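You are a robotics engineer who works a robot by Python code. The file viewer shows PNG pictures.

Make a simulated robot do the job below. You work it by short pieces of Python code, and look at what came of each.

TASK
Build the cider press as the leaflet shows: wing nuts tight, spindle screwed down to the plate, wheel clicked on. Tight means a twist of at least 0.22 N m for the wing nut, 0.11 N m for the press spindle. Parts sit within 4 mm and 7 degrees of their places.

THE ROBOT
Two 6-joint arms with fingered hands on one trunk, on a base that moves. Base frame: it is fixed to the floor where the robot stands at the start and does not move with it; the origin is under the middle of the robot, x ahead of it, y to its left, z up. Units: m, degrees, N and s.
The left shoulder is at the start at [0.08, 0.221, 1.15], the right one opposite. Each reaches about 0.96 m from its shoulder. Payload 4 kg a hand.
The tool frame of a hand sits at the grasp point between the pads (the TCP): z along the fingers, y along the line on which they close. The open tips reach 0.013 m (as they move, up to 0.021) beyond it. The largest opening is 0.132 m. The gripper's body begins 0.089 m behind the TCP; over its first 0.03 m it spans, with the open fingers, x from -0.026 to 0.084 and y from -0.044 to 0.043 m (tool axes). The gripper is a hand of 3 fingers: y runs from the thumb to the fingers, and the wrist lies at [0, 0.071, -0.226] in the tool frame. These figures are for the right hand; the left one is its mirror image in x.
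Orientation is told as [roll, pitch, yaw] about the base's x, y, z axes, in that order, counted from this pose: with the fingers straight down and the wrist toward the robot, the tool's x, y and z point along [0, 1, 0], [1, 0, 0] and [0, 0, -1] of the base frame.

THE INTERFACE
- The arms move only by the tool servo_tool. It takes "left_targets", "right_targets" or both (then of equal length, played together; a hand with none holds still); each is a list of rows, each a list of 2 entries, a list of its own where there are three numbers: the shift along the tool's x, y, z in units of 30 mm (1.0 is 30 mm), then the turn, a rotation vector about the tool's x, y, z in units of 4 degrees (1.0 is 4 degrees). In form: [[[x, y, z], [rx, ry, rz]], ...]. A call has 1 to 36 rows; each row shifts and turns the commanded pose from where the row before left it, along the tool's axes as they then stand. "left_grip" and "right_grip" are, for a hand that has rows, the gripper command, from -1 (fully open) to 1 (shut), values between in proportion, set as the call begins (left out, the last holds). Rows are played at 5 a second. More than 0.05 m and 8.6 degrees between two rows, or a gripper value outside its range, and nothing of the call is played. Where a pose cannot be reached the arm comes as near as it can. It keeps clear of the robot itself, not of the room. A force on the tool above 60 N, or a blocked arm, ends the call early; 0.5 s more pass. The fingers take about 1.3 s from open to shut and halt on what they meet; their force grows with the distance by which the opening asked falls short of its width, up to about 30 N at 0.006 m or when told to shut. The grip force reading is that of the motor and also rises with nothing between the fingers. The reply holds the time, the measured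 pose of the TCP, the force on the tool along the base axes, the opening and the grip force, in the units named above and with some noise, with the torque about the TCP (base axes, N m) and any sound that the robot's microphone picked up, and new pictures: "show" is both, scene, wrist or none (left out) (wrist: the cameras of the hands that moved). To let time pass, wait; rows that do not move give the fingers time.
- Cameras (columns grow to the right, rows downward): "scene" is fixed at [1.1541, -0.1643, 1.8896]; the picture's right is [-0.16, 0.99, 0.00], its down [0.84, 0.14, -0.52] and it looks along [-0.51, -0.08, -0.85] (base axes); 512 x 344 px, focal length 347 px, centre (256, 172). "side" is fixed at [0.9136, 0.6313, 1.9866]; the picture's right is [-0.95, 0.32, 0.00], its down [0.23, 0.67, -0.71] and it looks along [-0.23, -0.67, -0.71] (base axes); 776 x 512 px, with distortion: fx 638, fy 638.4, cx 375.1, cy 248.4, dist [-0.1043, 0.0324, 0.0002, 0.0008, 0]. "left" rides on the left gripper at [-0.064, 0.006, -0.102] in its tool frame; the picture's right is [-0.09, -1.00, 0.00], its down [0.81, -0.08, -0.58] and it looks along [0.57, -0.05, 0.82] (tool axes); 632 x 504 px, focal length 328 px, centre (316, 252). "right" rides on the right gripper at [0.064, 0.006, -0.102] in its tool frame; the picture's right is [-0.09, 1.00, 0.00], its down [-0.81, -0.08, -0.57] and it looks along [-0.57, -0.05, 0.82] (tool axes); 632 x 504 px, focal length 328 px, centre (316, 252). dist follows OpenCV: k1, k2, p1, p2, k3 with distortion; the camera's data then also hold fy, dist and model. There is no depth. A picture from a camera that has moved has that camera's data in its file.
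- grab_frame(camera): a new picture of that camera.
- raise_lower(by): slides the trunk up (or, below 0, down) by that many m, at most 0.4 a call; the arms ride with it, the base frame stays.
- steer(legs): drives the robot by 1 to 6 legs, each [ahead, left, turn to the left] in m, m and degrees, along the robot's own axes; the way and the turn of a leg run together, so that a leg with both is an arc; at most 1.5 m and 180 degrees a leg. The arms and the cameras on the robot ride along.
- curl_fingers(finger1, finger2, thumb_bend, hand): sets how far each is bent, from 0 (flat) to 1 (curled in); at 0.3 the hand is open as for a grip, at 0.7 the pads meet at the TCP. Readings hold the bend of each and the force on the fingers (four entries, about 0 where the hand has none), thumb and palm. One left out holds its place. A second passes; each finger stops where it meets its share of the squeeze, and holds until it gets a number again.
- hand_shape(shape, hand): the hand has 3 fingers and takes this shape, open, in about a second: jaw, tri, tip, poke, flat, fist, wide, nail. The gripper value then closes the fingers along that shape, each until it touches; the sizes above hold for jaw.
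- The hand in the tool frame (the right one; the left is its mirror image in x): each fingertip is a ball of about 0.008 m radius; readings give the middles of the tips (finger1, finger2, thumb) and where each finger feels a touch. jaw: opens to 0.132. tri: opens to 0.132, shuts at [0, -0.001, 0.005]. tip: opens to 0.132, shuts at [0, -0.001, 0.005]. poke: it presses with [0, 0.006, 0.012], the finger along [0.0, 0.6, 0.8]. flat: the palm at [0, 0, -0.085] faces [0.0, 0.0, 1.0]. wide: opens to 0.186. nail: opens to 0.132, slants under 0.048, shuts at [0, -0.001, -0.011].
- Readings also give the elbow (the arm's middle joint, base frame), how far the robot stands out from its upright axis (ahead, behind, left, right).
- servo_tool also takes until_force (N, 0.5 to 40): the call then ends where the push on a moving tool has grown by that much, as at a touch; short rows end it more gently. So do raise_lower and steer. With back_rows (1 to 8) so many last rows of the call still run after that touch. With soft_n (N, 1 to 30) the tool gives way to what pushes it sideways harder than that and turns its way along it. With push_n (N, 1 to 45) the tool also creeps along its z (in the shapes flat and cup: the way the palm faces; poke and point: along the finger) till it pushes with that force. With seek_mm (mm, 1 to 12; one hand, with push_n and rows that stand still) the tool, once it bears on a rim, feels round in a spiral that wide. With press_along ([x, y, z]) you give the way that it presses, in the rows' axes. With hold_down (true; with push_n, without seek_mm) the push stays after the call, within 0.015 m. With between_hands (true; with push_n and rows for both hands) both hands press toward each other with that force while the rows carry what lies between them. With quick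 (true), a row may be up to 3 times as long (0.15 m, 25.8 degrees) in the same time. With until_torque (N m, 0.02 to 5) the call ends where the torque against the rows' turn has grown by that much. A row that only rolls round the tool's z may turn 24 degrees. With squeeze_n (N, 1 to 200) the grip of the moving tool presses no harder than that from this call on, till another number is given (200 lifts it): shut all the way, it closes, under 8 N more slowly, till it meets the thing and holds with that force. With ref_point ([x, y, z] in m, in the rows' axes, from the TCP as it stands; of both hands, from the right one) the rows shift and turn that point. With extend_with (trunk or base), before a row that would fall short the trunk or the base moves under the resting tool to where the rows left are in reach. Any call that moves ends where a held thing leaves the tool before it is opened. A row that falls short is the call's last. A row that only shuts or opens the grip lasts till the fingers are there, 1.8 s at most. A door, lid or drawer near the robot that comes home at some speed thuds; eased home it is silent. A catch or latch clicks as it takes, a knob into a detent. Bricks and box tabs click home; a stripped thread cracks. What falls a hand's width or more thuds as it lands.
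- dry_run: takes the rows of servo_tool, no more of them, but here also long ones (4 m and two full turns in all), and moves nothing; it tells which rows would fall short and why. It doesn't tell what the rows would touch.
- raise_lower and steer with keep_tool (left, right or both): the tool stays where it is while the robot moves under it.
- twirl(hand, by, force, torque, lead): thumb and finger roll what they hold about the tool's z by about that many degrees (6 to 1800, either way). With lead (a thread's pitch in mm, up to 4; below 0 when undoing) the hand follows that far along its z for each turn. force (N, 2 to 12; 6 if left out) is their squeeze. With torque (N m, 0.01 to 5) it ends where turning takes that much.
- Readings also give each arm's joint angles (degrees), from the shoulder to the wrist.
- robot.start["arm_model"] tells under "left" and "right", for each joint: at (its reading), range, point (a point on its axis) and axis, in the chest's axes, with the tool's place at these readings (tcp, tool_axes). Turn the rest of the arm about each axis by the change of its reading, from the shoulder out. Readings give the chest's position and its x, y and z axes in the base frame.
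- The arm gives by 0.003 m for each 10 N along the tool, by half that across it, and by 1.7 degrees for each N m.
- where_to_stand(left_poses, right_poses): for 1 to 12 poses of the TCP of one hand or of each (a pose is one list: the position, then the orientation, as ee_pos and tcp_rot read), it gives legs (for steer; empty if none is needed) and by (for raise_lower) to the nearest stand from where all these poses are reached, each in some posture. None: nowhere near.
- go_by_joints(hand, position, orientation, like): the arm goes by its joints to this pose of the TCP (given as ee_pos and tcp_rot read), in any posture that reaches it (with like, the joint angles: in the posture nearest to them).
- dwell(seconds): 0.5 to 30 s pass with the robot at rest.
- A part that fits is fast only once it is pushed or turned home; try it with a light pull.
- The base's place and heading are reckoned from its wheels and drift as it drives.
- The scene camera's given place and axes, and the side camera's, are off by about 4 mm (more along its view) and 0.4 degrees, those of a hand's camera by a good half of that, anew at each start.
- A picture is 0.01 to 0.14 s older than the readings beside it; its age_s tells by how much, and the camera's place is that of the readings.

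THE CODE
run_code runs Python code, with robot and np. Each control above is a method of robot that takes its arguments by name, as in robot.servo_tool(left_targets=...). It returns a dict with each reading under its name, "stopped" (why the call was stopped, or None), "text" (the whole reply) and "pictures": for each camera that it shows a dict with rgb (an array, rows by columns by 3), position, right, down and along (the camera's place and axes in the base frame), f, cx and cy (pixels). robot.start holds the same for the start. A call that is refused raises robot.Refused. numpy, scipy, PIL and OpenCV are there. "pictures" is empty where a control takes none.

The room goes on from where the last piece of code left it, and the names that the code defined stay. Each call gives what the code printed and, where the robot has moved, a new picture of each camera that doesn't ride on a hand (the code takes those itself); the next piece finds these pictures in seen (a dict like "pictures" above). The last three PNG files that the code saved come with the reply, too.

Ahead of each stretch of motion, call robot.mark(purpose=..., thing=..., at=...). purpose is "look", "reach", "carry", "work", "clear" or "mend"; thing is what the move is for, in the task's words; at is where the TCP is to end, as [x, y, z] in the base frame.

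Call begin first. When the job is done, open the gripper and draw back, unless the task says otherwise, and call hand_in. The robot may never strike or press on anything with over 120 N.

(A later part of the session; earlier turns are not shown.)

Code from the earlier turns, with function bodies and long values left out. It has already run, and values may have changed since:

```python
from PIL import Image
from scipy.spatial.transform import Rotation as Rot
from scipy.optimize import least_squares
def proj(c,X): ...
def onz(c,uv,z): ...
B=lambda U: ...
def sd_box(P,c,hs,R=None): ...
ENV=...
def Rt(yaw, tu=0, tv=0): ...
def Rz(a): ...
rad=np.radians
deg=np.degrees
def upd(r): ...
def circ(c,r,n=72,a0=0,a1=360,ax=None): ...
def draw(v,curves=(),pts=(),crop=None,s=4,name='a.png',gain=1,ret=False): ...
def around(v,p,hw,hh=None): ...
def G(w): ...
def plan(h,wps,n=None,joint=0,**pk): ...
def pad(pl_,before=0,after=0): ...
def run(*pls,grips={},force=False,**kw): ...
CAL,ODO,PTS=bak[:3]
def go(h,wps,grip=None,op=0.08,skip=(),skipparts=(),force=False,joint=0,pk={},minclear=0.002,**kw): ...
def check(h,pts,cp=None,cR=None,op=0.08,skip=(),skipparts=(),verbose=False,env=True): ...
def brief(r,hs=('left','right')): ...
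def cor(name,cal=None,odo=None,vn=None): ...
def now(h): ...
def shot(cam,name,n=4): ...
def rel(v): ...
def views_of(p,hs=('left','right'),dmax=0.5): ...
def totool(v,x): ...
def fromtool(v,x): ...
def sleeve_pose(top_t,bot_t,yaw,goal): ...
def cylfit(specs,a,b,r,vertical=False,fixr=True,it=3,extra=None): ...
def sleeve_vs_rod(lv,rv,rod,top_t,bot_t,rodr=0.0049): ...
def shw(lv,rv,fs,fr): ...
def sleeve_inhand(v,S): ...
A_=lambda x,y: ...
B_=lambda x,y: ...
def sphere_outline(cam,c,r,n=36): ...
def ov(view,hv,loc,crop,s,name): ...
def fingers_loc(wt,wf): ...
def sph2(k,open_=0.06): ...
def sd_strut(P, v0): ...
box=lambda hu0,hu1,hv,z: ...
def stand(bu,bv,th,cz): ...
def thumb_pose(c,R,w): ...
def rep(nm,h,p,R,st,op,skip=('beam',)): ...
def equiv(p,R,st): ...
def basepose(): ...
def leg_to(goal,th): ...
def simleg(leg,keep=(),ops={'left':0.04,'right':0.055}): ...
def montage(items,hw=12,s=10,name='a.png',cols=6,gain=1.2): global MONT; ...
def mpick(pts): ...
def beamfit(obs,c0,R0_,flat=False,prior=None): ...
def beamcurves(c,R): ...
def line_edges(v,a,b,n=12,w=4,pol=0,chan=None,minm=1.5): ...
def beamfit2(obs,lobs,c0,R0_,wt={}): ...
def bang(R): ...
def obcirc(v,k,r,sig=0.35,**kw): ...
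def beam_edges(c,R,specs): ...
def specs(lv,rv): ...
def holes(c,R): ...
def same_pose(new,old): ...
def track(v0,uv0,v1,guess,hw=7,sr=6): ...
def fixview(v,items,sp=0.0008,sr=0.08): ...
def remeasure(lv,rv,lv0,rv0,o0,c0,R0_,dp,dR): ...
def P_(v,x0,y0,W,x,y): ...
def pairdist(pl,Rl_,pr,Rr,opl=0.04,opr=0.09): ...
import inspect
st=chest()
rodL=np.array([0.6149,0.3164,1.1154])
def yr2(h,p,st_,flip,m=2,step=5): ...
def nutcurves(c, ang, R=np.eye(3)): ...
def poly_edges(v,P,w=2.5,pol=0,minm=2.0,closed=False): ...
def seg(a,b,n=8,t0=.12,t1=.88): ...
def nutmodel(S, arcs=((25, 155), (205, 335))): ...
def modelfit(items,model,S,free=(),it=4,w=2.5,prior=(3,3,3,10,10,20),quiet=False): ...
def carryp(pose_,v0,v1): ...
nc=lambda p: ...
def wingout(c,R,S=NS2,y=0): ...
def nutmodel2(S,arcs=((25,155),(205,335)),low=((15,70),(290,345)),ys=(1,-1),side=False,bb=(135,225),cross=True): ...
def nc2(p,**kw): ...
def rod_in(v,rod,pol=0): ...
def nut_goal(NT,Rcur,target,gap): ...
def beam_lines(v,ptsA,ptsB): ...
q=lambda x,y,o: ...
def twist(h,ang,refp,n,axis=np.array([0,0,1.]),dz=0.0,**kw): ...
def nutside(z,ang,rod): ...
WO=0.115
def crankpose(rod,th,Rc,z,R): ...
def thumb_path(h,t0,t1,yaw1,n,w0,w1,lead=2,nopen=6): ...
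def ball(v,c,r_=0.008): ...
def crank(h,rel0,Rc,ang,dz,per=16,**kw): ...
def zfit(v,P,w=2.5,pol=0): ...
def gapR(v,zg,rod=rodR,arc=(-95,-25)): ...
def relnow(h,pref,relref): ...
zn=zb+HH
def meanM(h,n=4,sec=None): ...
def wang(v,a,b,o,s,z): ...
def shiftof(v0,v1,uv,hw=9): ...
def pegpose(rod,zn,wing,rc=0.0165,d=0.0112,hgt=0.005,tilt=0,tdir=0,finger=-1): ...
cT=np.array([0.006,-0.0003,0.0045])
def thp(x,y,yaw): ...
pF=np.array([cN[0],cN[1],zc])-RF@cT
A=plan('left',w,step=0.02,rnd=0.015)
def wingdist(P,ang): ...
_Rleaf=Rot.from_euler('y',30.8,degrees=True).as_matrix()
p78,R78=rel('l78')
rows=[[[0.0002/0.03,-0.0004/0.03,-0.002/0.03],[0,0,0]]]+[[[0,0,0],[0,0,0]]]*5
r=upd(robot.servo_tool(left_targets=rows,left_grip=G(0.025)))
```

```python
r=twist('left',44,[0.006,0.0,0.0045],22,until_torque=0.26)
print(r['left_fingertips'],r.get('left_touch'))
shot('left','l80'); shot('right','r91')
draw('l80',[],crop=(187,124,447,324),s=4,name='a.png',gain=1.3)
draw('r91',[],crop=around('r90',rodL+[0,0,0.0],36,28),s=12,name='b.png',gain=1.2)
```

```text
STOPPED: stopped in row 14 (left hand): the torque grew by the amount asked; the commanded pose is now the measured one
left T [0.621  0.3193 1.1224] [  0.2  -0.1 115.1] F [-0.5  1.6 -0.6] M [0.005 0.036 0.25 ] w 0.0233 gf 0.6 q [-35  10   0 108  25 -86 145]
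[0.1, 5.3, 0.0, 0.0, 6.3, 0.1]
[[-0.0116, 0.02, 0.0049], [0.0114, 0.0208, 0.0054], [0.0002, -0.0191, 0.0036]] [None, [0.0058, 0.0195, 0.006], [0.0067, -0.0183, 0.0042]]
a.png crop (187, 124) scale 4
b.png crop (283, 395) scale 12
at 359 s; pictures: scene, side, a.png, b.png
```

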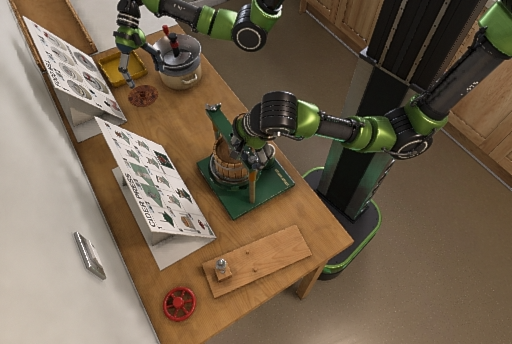

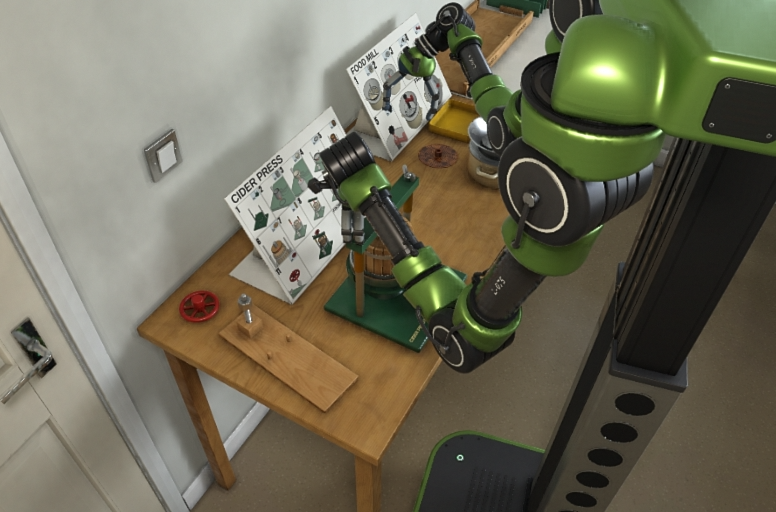

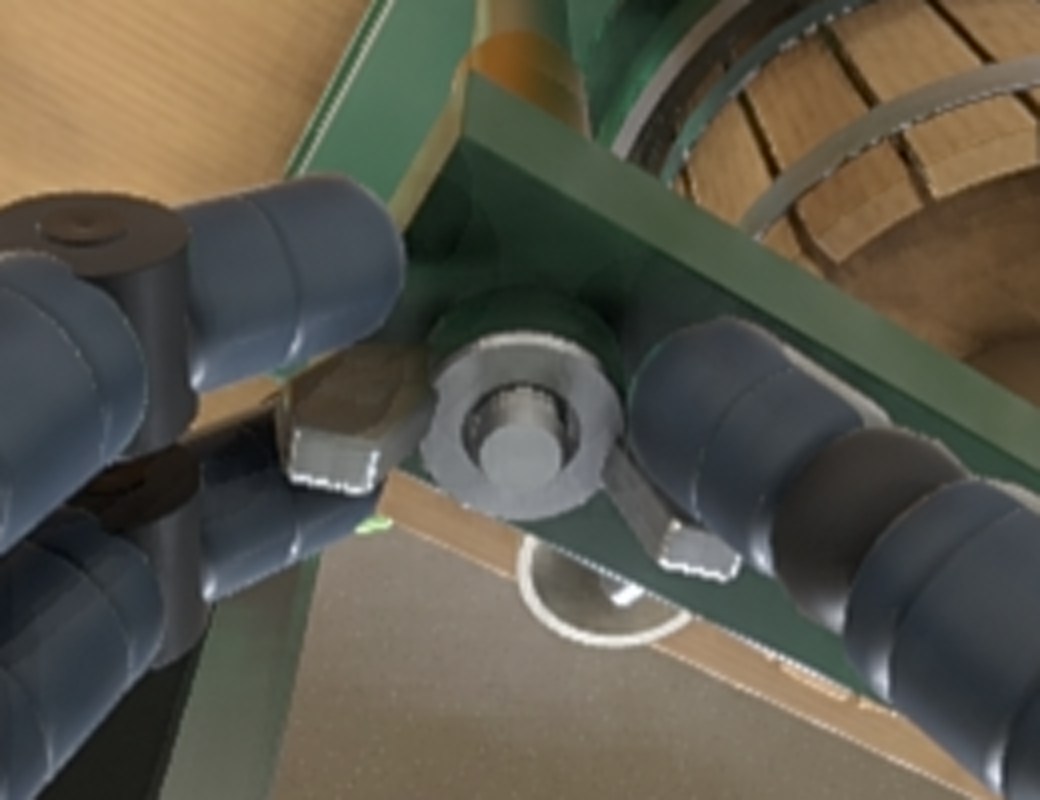

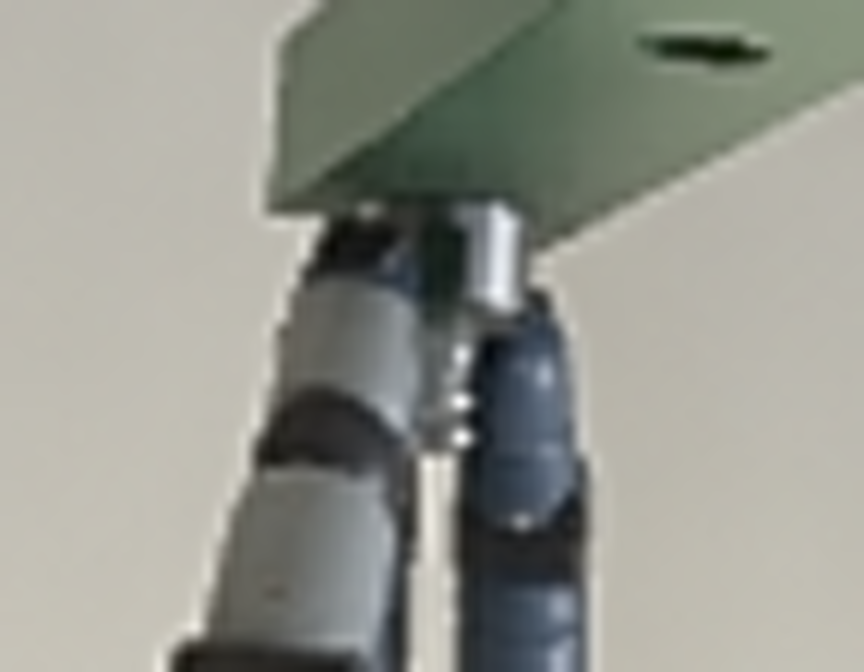

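```python
r=twist('left',6,[0.006,0.0,0.0045],5,until_torque=0.13)
print(r['left_fingertips'],r.get('left_touch'))
for v in ('l29','l31','l36'): print(v,proj(cor(v),[0.812,0.468,0.94]).round(), np.linalg.norm(cor(v)['position']-[0.812,0.468,0.94]).round(3))
print(views_of(np.array([0.812,0.468,0.93]),dmax=0.4))
```

```text
STOPPED: stopped in row 4 (left hand): the torque grew by the amount asked; the commanded pose is now the measured one
left T [0.621  0.3194 1.1225] [  0.4  -0.2 113.8] F [-0.7  1.3  0.4] M [-0.012 -0.029  0.19 ] w 0.0232 gf 0.7 q [-35  10   0 108  26 -87 144]
[0.0, 4.8, 0.1, 0.0, 5.4, 0.0]
[[-0.0116, 0.02, 0.0049], [0.0114, 0.0208, 0.0054], [0.0002, -0.0191, 0.0036]] [None, [0.0057, 0.0204, 0.0063], [0.0072, -0.0184, 0.0045]]
l29 [[522.  37.]] 0.158
l31 [[703.  53.]] 0.108
l36 [[578. 139.]] 0.148
[('l6', [505.0, 99.0], 0.29), ('l8', [487.0, 92.0], 0.32), ('l9', [487.0, 92.0], 0.32), ('l10', [487.0, 92.0], 0.32), ('l11', [487.0, 92.0], 0.32), ('l12', [487.0, 92.0], 0.32), ('l13', [487.0, 92.0], 0.32), ('l14', [487.0, 92.0], 0.32), ('l15', [487.0, 92.0], 0.32), ('l16', [466.0, 83.0], 0.37), ('l29', [508.0, 36.0], 0.13), ('l36', [560.0, 131.0], 0.12), ('l44', [384.0, 15.0], 0.33), ('l45', [385.0, 16.0], 0.33), ('l46', [385.0, 16.0], 0.33), ('l47', [385.0, 16.0], 0.33), ('l48', [385.0, 16.0], 0.33), ('l49', [385.0, 14.0], 0.33)]
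at 361 s; pictures: scene, side
```

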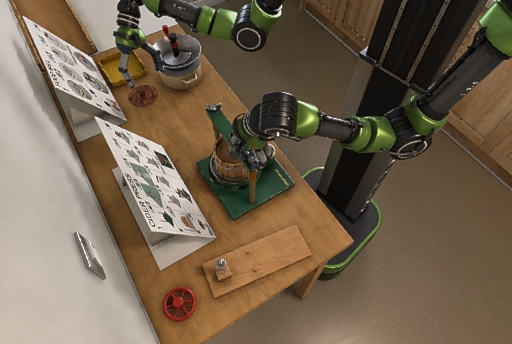

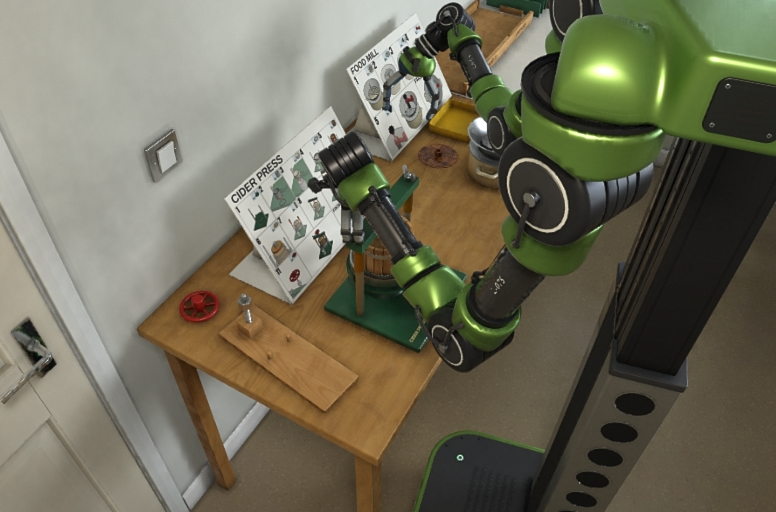

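```python
sp=np.array([0.812,0.468,0.92])
print([x for x in views_of(sp,hs=('right',),dmax=0.9)])
ims=[]
for v,hw,s in (('l29',70,4),('l36',70,4)):
    im=draw(v,[],crop=around(v,sp,hw,hw),s=s,ret=True,gain=1.2); ims.append(np.pad(im,((0,2*hw*s+8-im.shape[0]),(0,4),(0,0))))
Image.fromarray(np.hstack(ims)).save('a.png')
draw('r65',[],crop=around('r65',sp,28,36),s=14,name='b.png',gain=1.2)
draw('s77',[],crop=around('s77',sp,28,36),s=14,name='c.png',gain=1.2)
```

```text
[('r1', [181.0, 400.0], 0.64), ('r2', [229.0, 460.0], 0.62), ('r6', [220.0, 483.0], 0.58), ('r37', [108.0, 332.0], 0.55), ('r38', [109.0, 332.0], 0.55), ('r39', [108.0, 332.0], 0.55), ('r40', [108.0, 332.0], 0.55), ('r41', [109.0, 332.0], 0.55), ('r42', [108.0, 332.0], 0.55), ('r43', [108.0, 332.0], 0.55), ('r44', [109.0, 332.0], 0.55), ('r45', [108.0, 332.0], 0.55), ('r46', [107.0, 334.0], 0.55), ('r47', [402.0, 305.0], 0.74), ('r48', [438.0, 470.0], 0.54), ('r49', [452.0, 477.0], 0.51), ('r50', [454.0, 481.0], 0.51), ('r53', [474.0, 416.0], 0.53), ('r54', [477.0, 428.0], 0.52), ('r55', [477.0, 429.0], 0.52), ('r56', [477.0, 428.0], 0.52), ('r57', [464.0, 408.0], 0.55), ('r58', [427.0, 231.0], 0.72), ('r59', [196.0, 195.0], 0.48), ('r60', [190.0, 199.0], 0.47), ('r61', [190.0, 204.0], 0.47), ('r62', [185.0, 219.0], 0.46), ('r63', [187.0, 220.0], 0.46), ('r64', [187.0, 220.0], 0.46), ('r65', [219.0, 319.0], 0.69), ('r66', [218.0, 319.0], 0.69), ('r67', [218.0, 319.0], 0.69), ('r68', [219.0, 319.0], 0.69), ('r69', [219.0, 319.0], 0.69), ('r70', [219.0, 319.0], 0.69), ('r71', [219.0, 319.0], 0.69), ('r72', [219.0, 319.0], 0.69), ('r73', [219.0, 319.0], 0.69), ('r74', [218.0, 319.0], 0.69), ('r75', [219.0, 319.0], 0.69), ('r76', [219.0, 319.0], 0.7), ('r77', [219.0, 319.0], 0.69), ('r78', [218.0, 319.0], 0.69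), ('r79', [218.0, 319.0], 0.69), ('r80', [219.0, 319.0], 0.69), ('r81', [219.0, 319.0], 0.69), ('r82', [219.0, 319.0], 0.69), ('r83', [219.0, 319.0], 0.69), ('r84', [219.0, 319.0], 0.69), ('r85', [219.0, 319.0], 0.69), ('r86', [219.0, 319.0], 0.69), ('r87', [219.0, 318.0], 0.69), ('r88', [220.0, 319.0], 0.69), ('r89', [220.0, 319.0], 0.7), ('r90', [219.0, 319.0], 0.69), ('r91', [219.0, 319.0], 0.69)]
b.png crop (190, 282) scale 14
c.png crop (218, 272) scale 14
at 361 s; pictures: a.png, b.png, c.png
```

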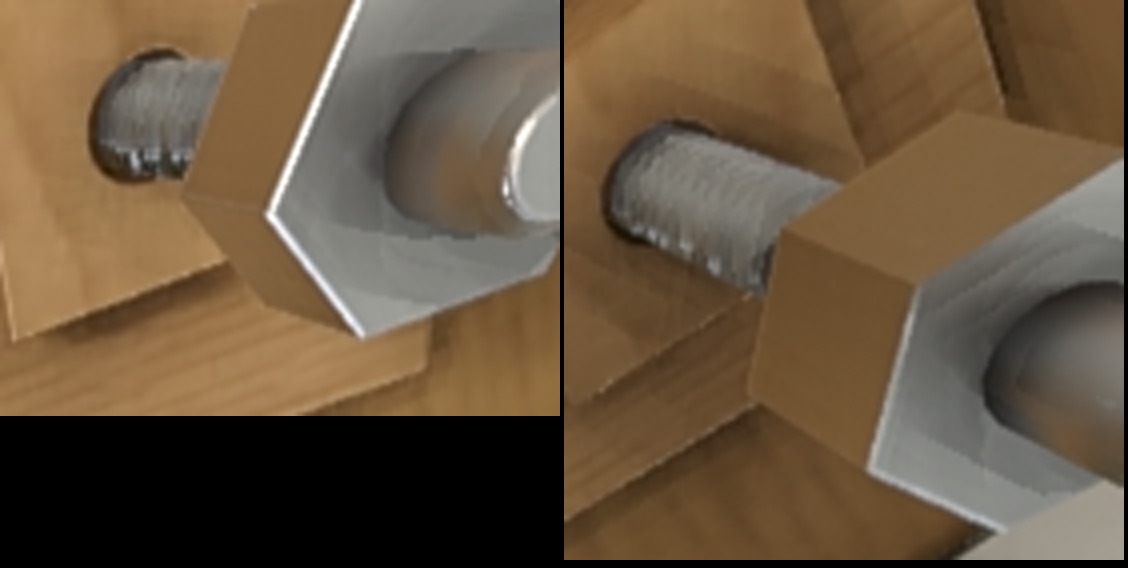

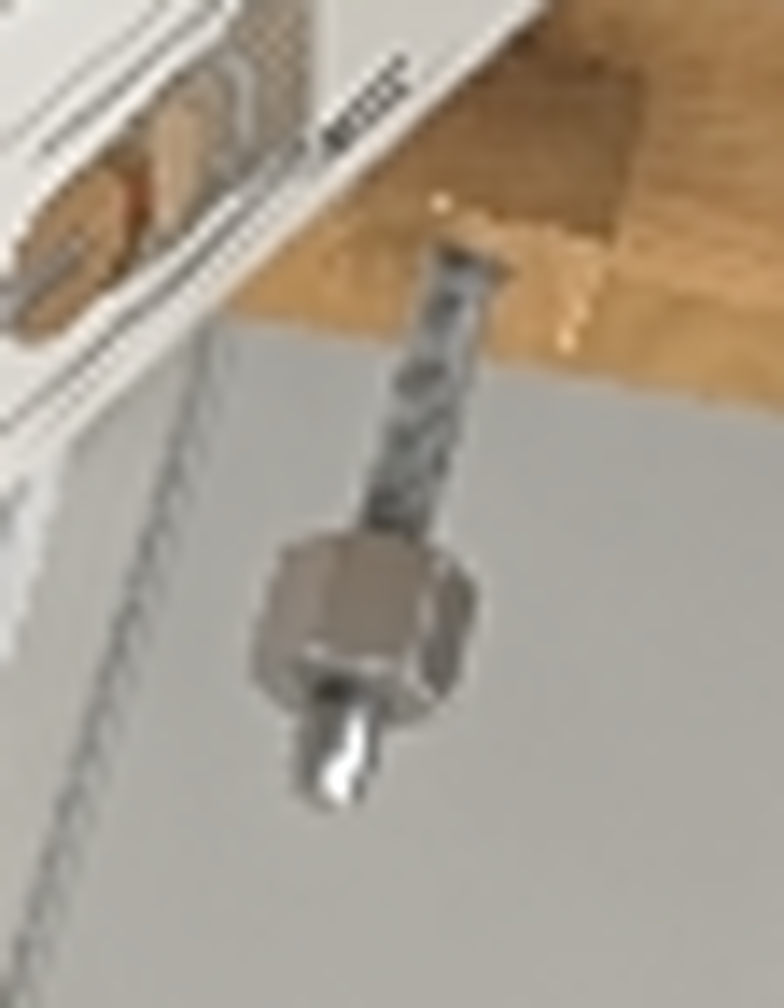

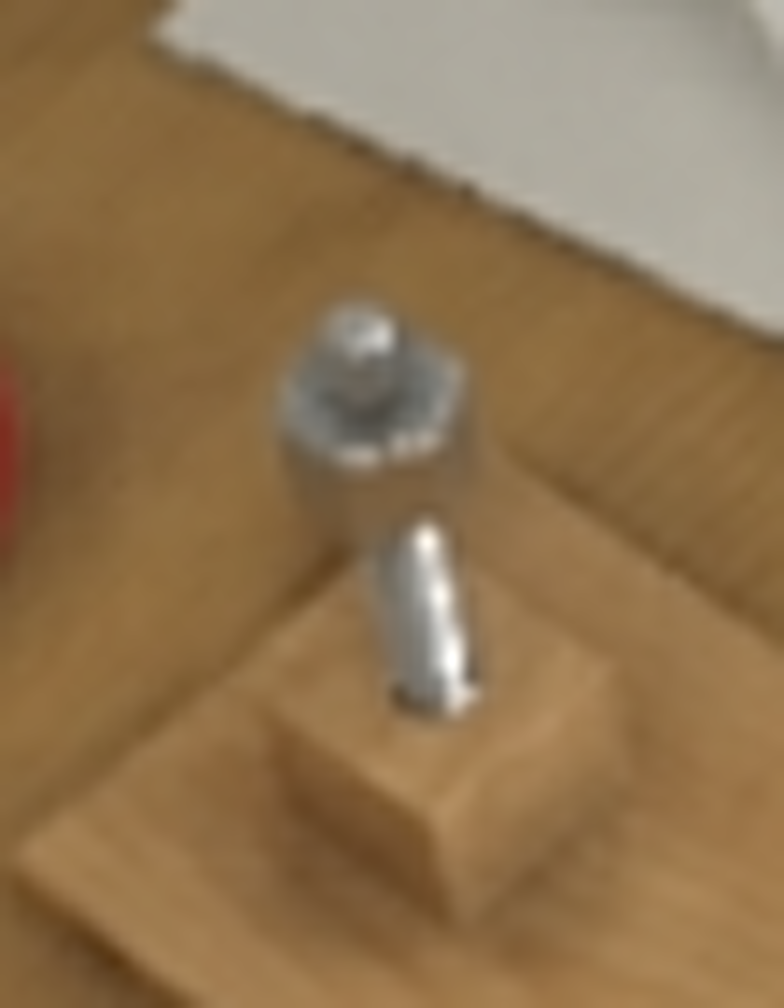

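```python
draw('l36',[],crop=(480,60,632,230),s=6,name='a.png',gain=1.2)
draw('l29',[],crop=(440,0,632,120),s=6,name='b.png',gain=1.2)
draw('l16',[],crop=around('l16',sp,40),s=12,name='c.png',gain=1.2)
```

```text
a.png crop (480, 60) scale 6
b.png crop (440, 0) scale 6
c.png crop (422, 41) scale 12
at 361 s; pictures: a.png, b.png, c.png
```

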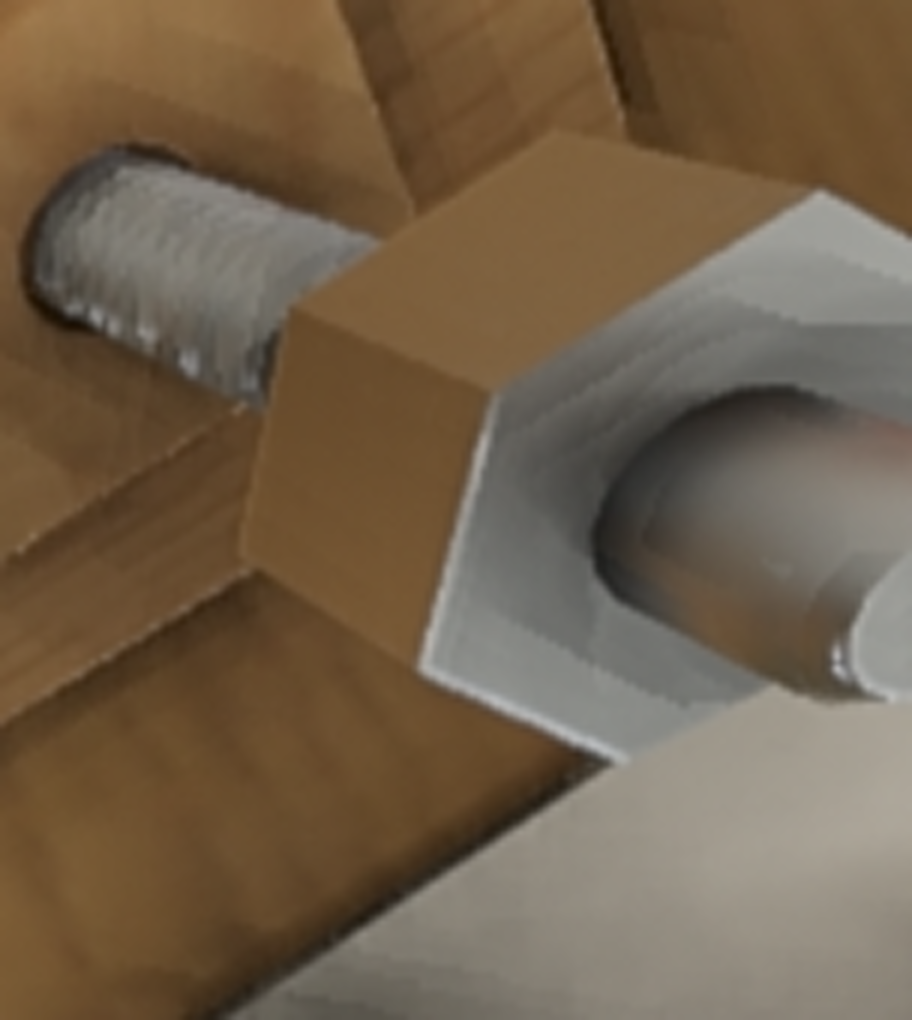

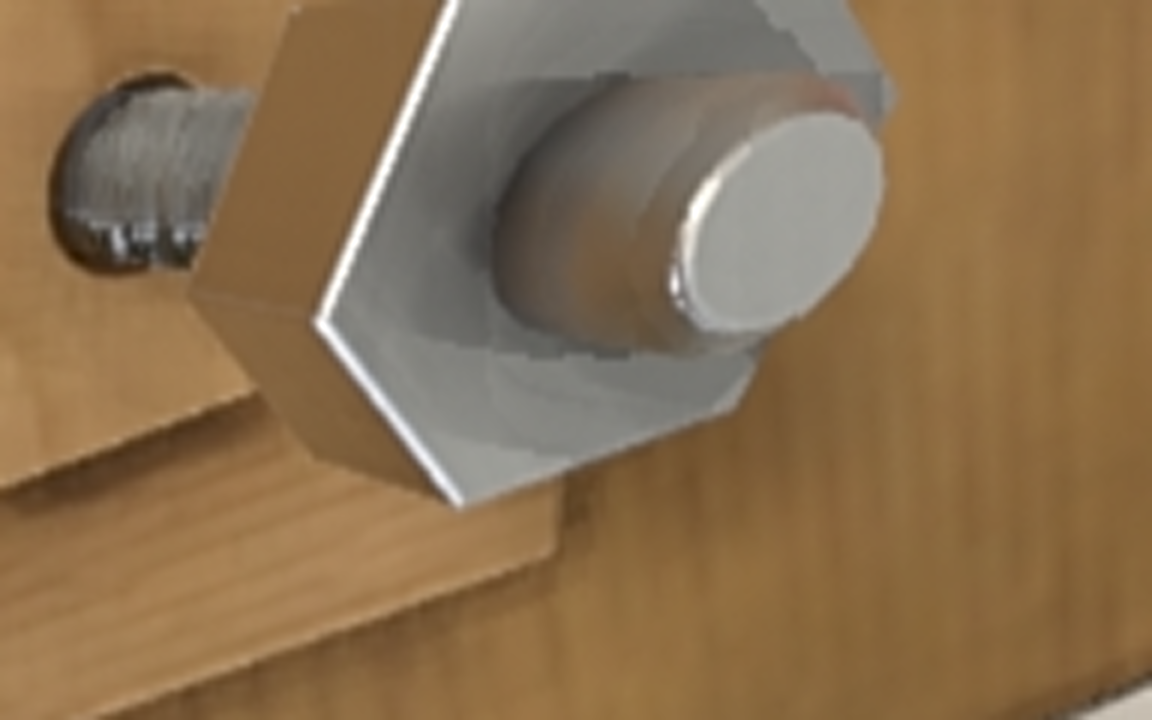

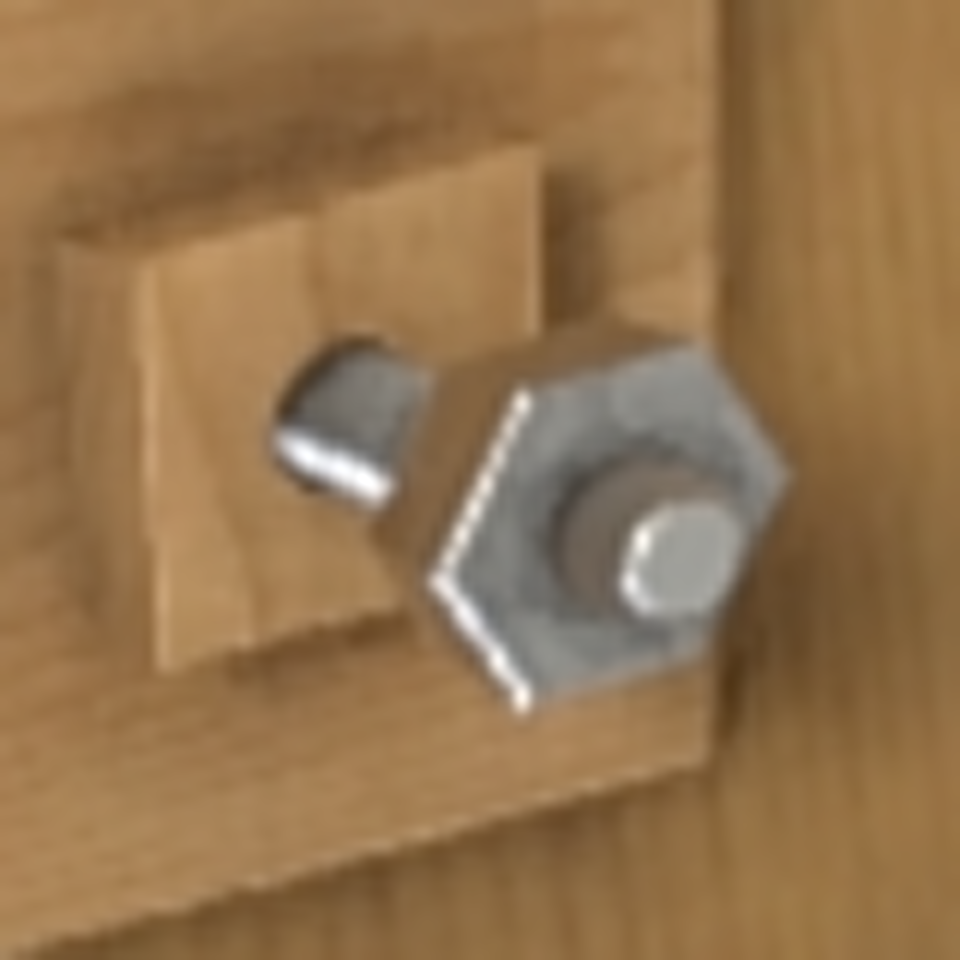

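```python
def pk_(o,s,pts): return [np.array([o[0]+x/s,o[1]+y/s]) for x,y in pts]
# corner lists: (uv, top?) ; indices found by nearest projection
obsH={'l36':[(u_,1) for u_ in pk_((480,60),6,[(822,189),(492,398),(419,670)])]+[(u_,0) for u_ in pk_((480,60),6,[(555,127),(295,305),(243,560)])],
'l29':[(u_,1) for u_ in pk_((440,0),6,[(316,321),(460,508),(735,408),(900,97)])]+[(u_,0) for u_ in pk_((440,0),6,[(296,10),(190,291),(312,456)])],
'l16':[(u_,1) for u_ in pk_((422,41),12,[(521,388),(432,580),(525,714),(705,655),(796,473),(700,340)])]}
def hexpts(c,R,rc,hh): 
    T_=circ([0,0,0],rc,6); return c+T_@R.T, c+(T_-[0,0,hh])@R.T
c0=onz(cor('l16'),pk_((422,41),12,[(613,527)])[0],0.945); a0=onz(cor('l16'),obsH['l16'][0][0],0.945)-c0; a0=deg(np.arctan2(a0[1],a0[0])); print(c0,a0)
def fh(x):
    c=x[:3]; R=Rot.from_rotvec([x[3],x[4],0]).as_matrix()@Rz(x[5]); o=[]
    for j,(v,L_) in enumerate(obsH.items()):
        tp,bt=hexpts(c+x[8+3*j:11+3*j],R,x[6],x[7])
        for uv,top in L_:
            Q=proj(cor(v),tp if top else bt); o.append(Q[np.linalg.norm(Q-uv,axis=1).argmin()]-uv)
    return np.r_[np.concatenate(o),x[8:]/0.001*0.5]
s_=least_squares(fh,np.r_[c0,0,0,rad(a0),0.017,0.019,np.zeros(9)],x_scale=1e-3); x=s_.x
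print(x[:3],deg(x[3:6]),x[6:8],x[8:].round(4),s_.fun.round(1))
SPc=x[:3]; SPR=Rot.from_rotvec([x[3],x[4],0]).as_matrix()@Rz(x[5]); HRC,HHH=x[6:8]; spo=x[8:].reshape(3,3)
def spcurves(c,R,L=0.096,rs=0.0062,hs=0.017,rt=0.0055):
    tp,bt=hexpts(c,R,HRC,HHH); E=[np.linspace(P_[i],P_[(i+1)%6],8) for P_ in (tp,bt) for i in range(6)]
    return [np.vstack(E),np.vstack([circ(c+R[:,2]*z,r_,30,ax=R) for z,r_ in ((0,rs),(hs-0.002,rs),(hs,0.0048))]),np.vstack([circ(c-R[:,2]*z,rt,24,ax=R) for z in (HHH+0.02,0.068,L)])]
draw('l29',spcurves(SPc+spo[1],SPR),crop=(440,0,632,120),s=6,name='b.png',gain=1.2)
draw('l36',spcurves(SPc+spo[0],SPR),crop=(480,60,632,230),s=6,name='a.png',gain=1.2)
draw('r65',spcurves(SPc,SPR),crop=around('r65',sp,28,36),s=14,name='c.png',gain=1.2)
```

```text
[0.8141 0.4678 0.945 ] 110.64352565575803
[0.8143 0.4671 0.9459] [  0.707    0.0752 111.2613] [0.0154 0.0199] [-0.0003 -0.0008  0.0004  0.0007 -0.0001 -0.0002 -0.0005  0.0009 -0.0002] [-0.2  0.4  0.3 -0.7 -0.1  0.3  1.1  0.3 -0.6  0.2 -0.6 -0.8  0.4  0.3  0.2 -0.  -0.3 -0.1 -0.2 -0.3 -0.4 -0.4 -0.7  0.4  0.9  0.3  0.1  0.5  0.4 -0.   0.2
 -0.5 -0.4  0.2 -0.4  0.2  0.3 -0.1 -0.1 -0.4  0.2  0.4 -0.  -0.1 -0.2  0.4 -0.1]
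b.png crop (440, 0) scale 6
a.png crop (480, 60) scale 6
c.png crop (190, 282) scale 14
at 361 s; pictures: b.png, a.png, c.png
```

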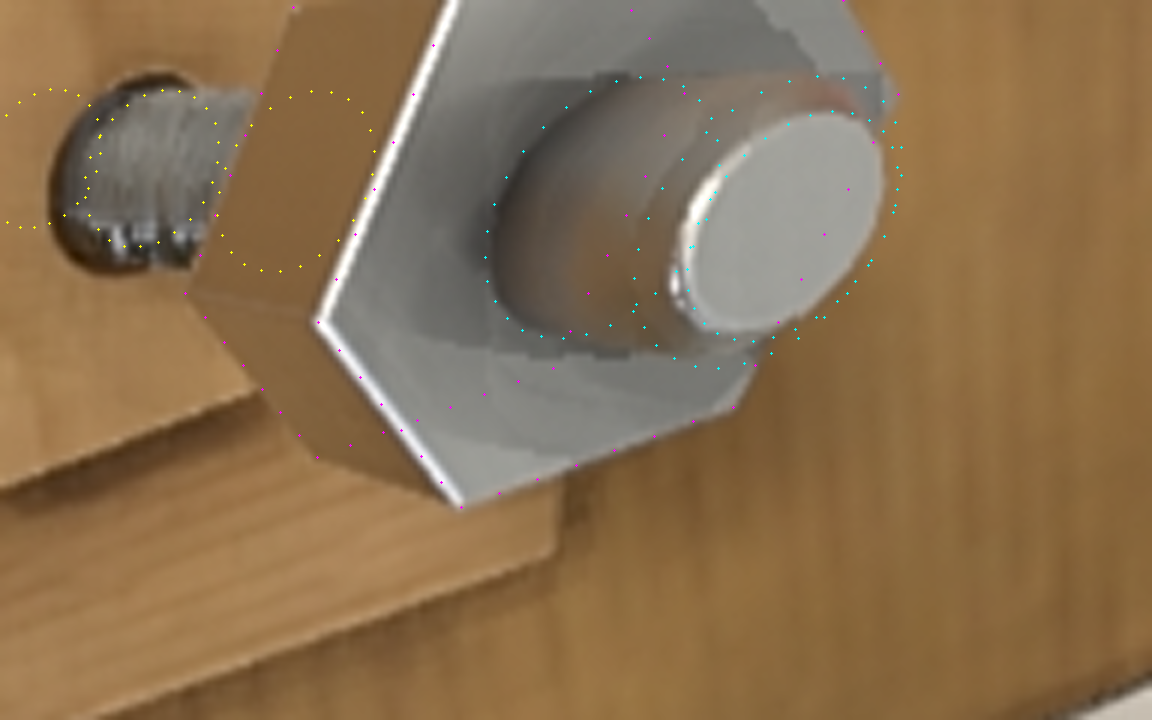

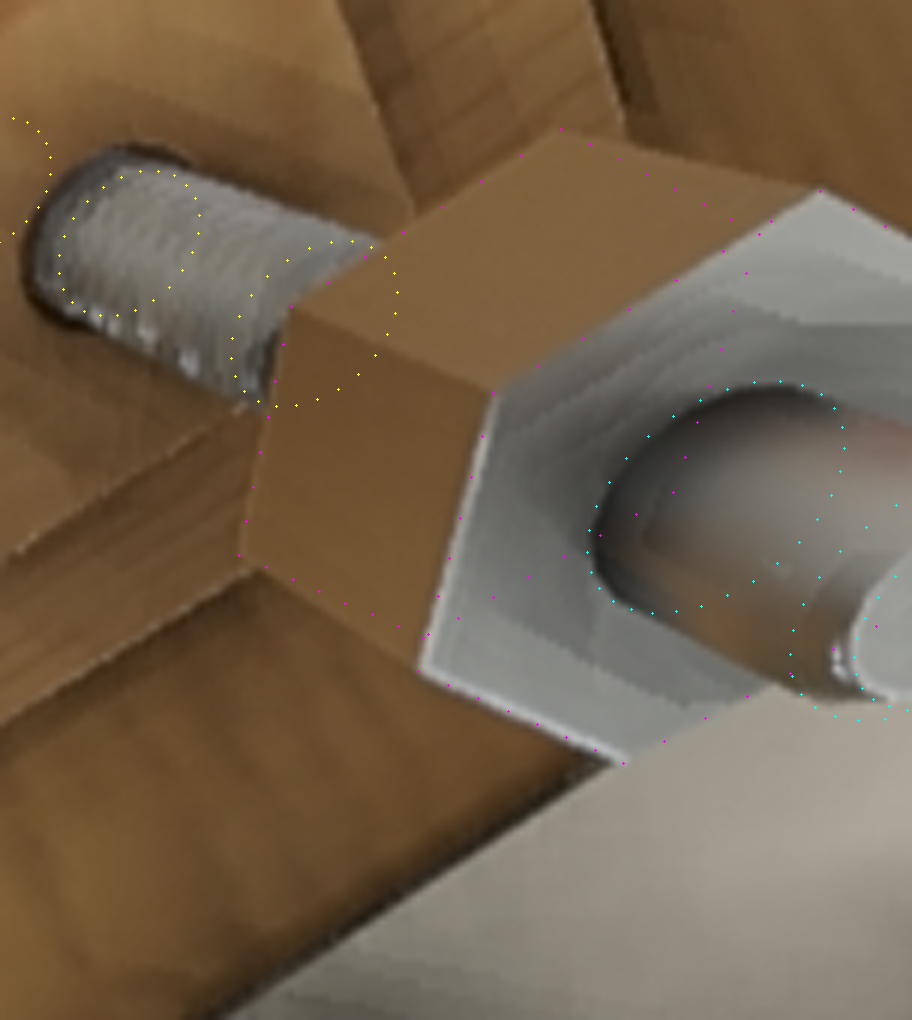

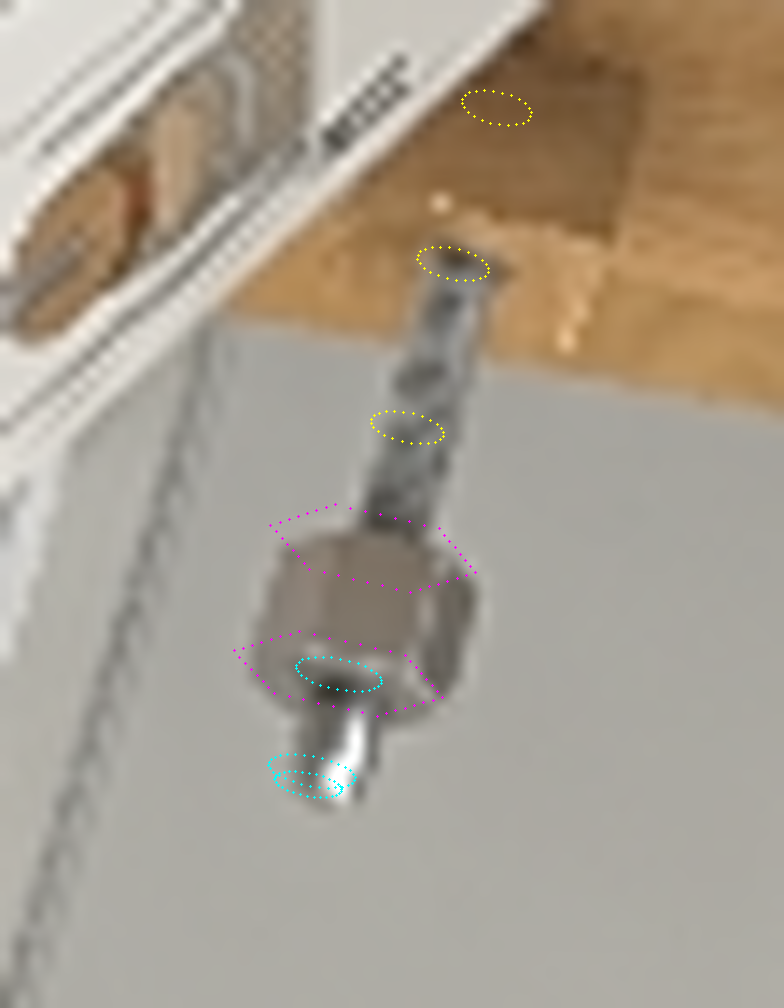

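```python
ENV['nutL']=lambda P:np.maximum(np.hypot(P[:,0]-rodL[0],P[:,1]-rodL[1])-0.024,P[:,2]-1.125)
pn,Rn=now('left'); RS=Rt(141.3)
gS=np.array([SPc[0]-0.0005,SPc[1],0.936])-RS@np.array([0,0.0007,0.0045]); preS=gS+[0,0,0.04]
w=[(pn+[0,0,0.04],Rt(119)),(np.array([0.70,0.42,1.15]),Rt(130)),(np.array([0.80,0.466,1.07]),Rt(139)),(preS,RS)]
A=plan('left',w); pad(A,1,0); check('left',A['pts'],op=0.05,verbose=True)
rep('grasp','left',gS,RS,st,0.05,skip=('spindle',)); rep('lifted','left',gS+[0,0,0.04],RS,st,0.025,skip=('spindle',))
```

```text
0 [0.622 0.319 1.121] [-35.  10.   0. 107.  26. -87. 143.] 28 (0.001, 'nutL', 'fing')
1 [0.622 0.319 1.14 ] [-35.  11.   0. 110.  24. -88. 147.] 25 (0.002, 'nutL', 'fing')
2 [0.633 0.333 1.154] [-33.  12.   0. 111.  23. -90. 149.] 23 (0.016, 'nutL', 'fing')
3 [0.65  0.356 1.157] [-30.  13.   0. 110.  23. -90. 149.] 23 (0.022, 'nutL', 'fing')
4 [0.671 0.382 1.154] [-26.  14.   0. 108.  24. -89. 148.] 24 (0.053, 'nutL', 'fing')
5 [0.692 0.407 1.149] [-23.  16.   0. 105.  24. -88. 147.] 25 (0.085, 'nutL', 'fing')
6 [0.715 0.425 1.137] [-20.  17.   0. 100.  24. -85. 145.] 27 (0.095, 'nutL', 'palm')
7 [0.74  0.438 1.118] [-19.  19.   0.  94.  24. -81. 144.] 28 (0.11, 'nutL', 'palm')
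8 [0.764 0.45  1.098] [-17.  22.   0.  87.  24. -76. 143.] 29 (0.118, 'leaf', 'fing')
9 [0.786 0.459 1.076] [-16.  24.   0.  79.  24. -71. 142.] 30 (0.099, 'leaf', 'fing')
10 [0.801 0.465 1.049] [-16.  26.   0.  72.  25. -66. 140.] 32 (0.074, 'spindle', 'fing')
11 [0.808 0.466 1.017] [-15.  27.   0.  64.  25. -60. 138.] 34 (0.044, 'spindle', 'fing')
12 [0.813 0.467 0.992] [-15.  29.   0.  58.  26. -55. 136.] 36 (0.024, 'spindle', 'fing')
13 [0.814 0.467 0.98 ] [-15.  30.   0.  55.  27. -53. 135.] 37 (0.017, 'spindle', 'fing')
left rows 14 margin 23 max dq 8 clear (0.001, 'nutL', 'fing', 0) q end [-15.  30.   0.  55.  27. -53. 135.]
grasp [-16  33   0  43  31 -45 130] 31 {}
lifted [-16  30   0  55  27 -53 136] 36 {}
at 361 s; pictures: none, as the robot has not moved
```

```python
robot.mark(purpose='reach',thing='press spindle',at=[float(x) for x in B(gS)])
r=run(A,grips={'left':G(0.05)}); print(r['left_fingertips'])
shot('left','l81'); shot('right','r92')
SS=dict(rc=15.4,hh=19.9,rs=6.0,hs=16.5,rt=5.7,ct=4.5)
def hexmodel(S,tops=(0,1,2,3,4,5),bots=(),verts=(),stub=True):
    T_=circ([0,0,0],S['rc'],6); C=[seg(T_[i],T_[(i+1)%6],7) for i in tops]+[seg(T_[i]-[0,0,S['hh']],T_[(i+1)%6]-[0,0,S['hh']],7) for i in bots]+[seg(T_[i],T_[i]-[0,0,S['hh']],6) for i in verts]
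    if stub: C.append(circ([0,0,S['hs']],S['ct'],24))
    return [c*1e-3 for c in C]
draw('l81',spcurves(SPc,SPR,rs=0.006,hs=0.0165),crop=around('l81',SPc,110,110),s=5,name='a.png',gain=1.2)
draw('r92',[],crop=(290,335,420,440),s=8,name='b.png',gain=1.2)
```

```text
left T [0.8137 0.4656 0.9809] [ -0.2   0.2 141.1] F [ 0.4 -0.2 -0.8] M [-0.028 -0.002 -0.01 ] w 0.0497 gf 0.1 q [-16  29   0  56  27 -53 136]
  at [0.816 0.463 0.982] [ -0.2    0.23 140.82] err mm [ 1.6 -3.6  1.5]
[[-0.0111, 0.0329, 0.005], [0.0116, 0.0331, 0.0053], [0.0, -0.0338, 0.0037]]
a.png crop (201, 75) scale 5
b.png crop (290, 335) scale 8
at 365 s; pictures: scene, side, a.png, b.png
```

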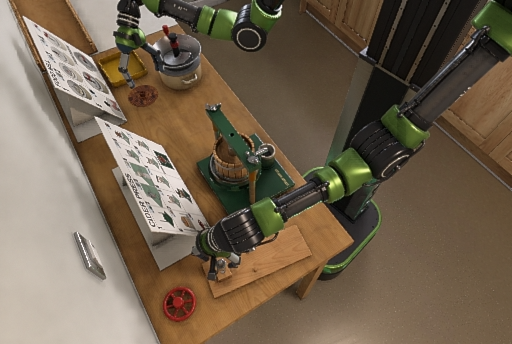

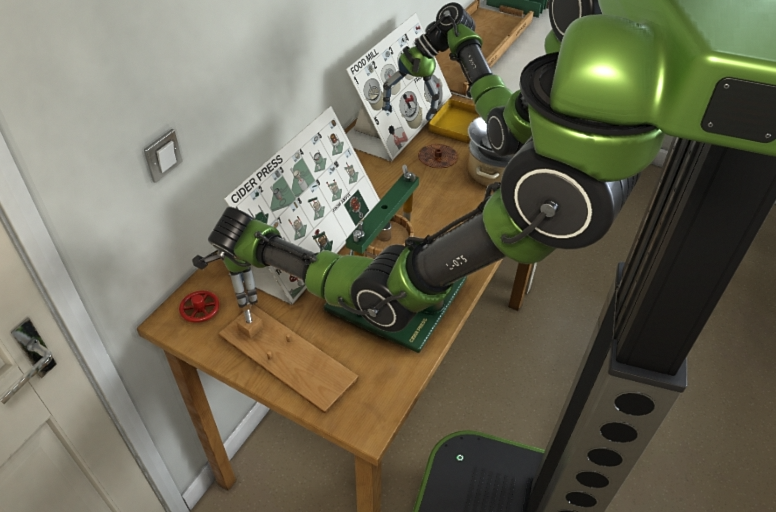

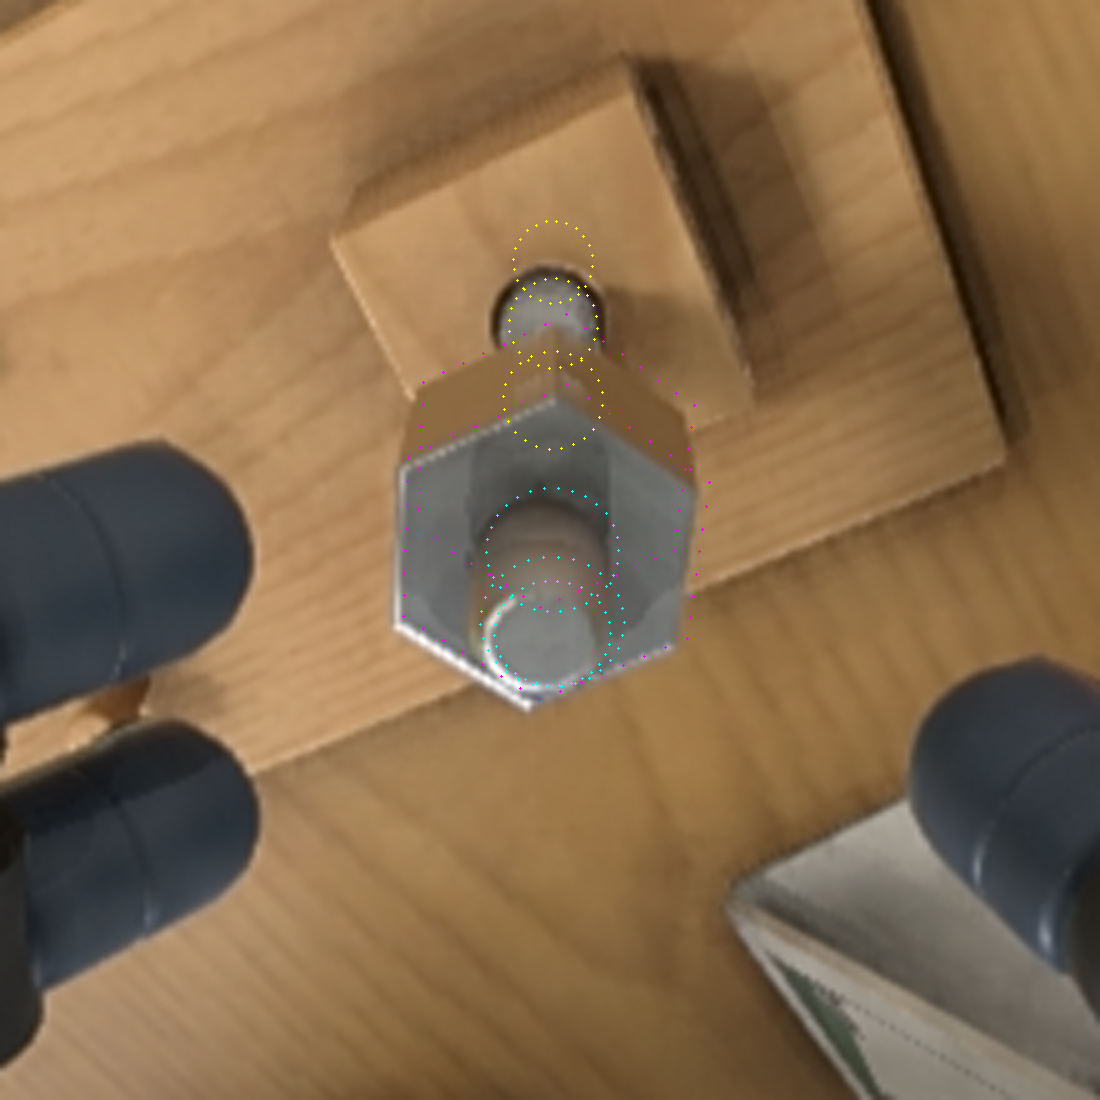

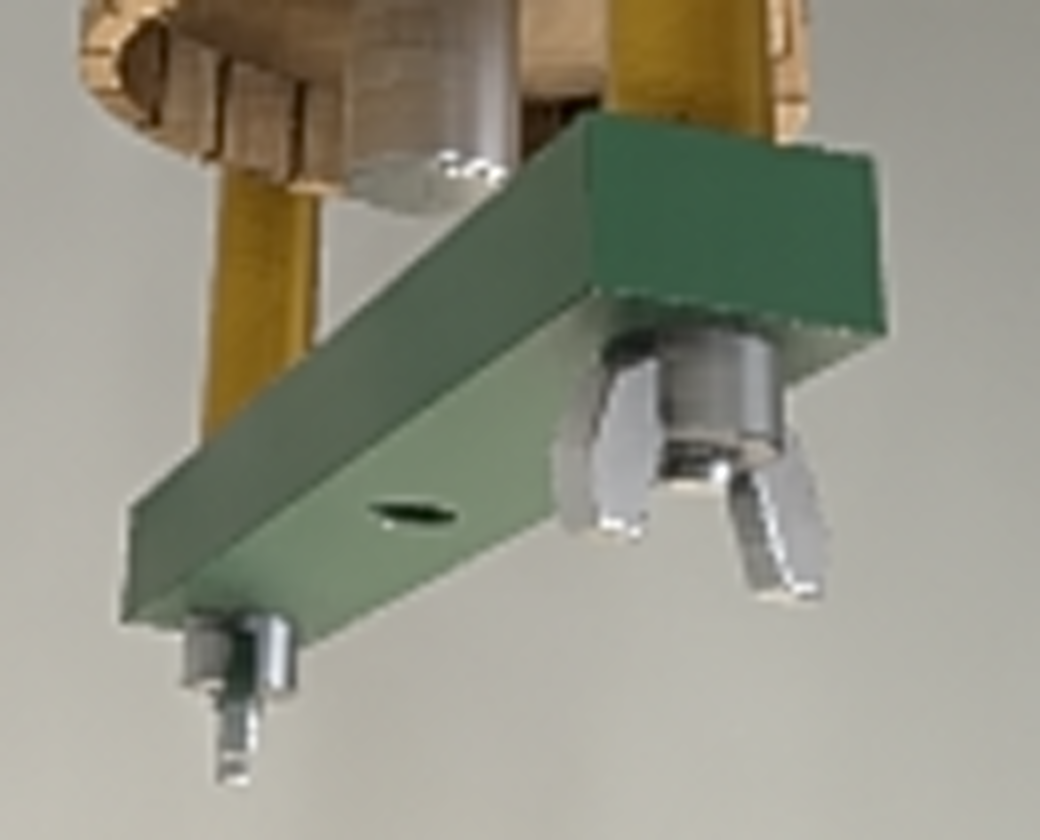

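```python
p81,R81=rel('l81')
c0=onz(cor('l81'),(201+543/5,75+558/5),SPc[2])
S5,pq=modelfit([dict(views=['l81'],c=c0,R=Rz(rad(51.3)),kw=dict(bots=(0,5)),prior=(2,2,.3,1,1,20))],hexmodel,SS,free=('hs','ct'),it=5); H81=pq[0]
ah=deg(np.arctan2(H81[1][1,0],H81[1][0,0])); print(H81[0],H81[1][:,2],ah,totool('l81',H81[0])); SS=S5
draw('l81',[np.vstack([H81[0]+C@H81[1].T for C in hexmodel(SS,bots=(0,5))])],crop=(261,115,361,235),s=8,name='a.png',gain=1.2)
Rg=Rt(ah+90); goal=H81[0]-[0,0,0.010]-Rg@np.array([0,0.0007,0.0045]); d=goal-p81; print(d)
pn,Rn=now('left')
r=go('left',[(pn+d*[1,1,0.5],Rg@R81.T@Rn),(pn+d,Rg@R81.T@Rn)],op=0.05,pk=dict(step=0.015,rnd=0.008),skip=('spindle',),grip=G(0.036))
shot('left','l82'); p82,R82=rel('l82')
_,pq=modelfit([dict(views=['l82'],c=H81[0],R=H81[1],kw=dict(bots=(0,5)),prior=(2,2,2,.3,.3,20))],hexmodel,SS,it=6,w=5); H82=pq[0]; print(totool('l82',H82[0]),R82.T@H82[1][:,0])
draw('l82',[np.vstack([H82[0]+C@H82[1].T for C in hexmodel(SS,bots=(0,5))])],crop=(207,124,427,344),s=5,name='b.png',gain=1.2)
```

```text
n 84 med 0.41 {'hs': np.float64(16.31), 'ct': np.float64(4.72)}
[0.8126 0.4657 0.9427] [-0.0277 -0.0256  0.9993] 50.42183543770148 [0.0002 0.0045 0.0392]
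a.png crop (261, 115) scale 8
[-0.0029  0.0023 -0.0447]
left rows 5 margin 31 max dq 3 clear (0.06, 'leaf', 'fing', 3) q end [-16.  32.   0.  43.  31. -45. 128.]
left T [0.8128 0.4695 0.9354] [ -0.   -0.1 140.7] F [-0.5  0.2  0.4] M [-0.007  0.007  0.   ] w 0.0359 gf 0.0 q [-16  32   0  44  31 -46 129]
  at [0.8121 0.4679 0.9363] [ -0.05  -0.16 140.46] err mm [-1.   2.6 -0.9]
n 80 med 0.29 {}
[ 0.0005  0.0006 -0.009 ] [-0.9995  0.0044 -0.0316]
b.png crop (207, 124) scale 5
at 366 s; pictures: scene, side, a.png, b.png
```

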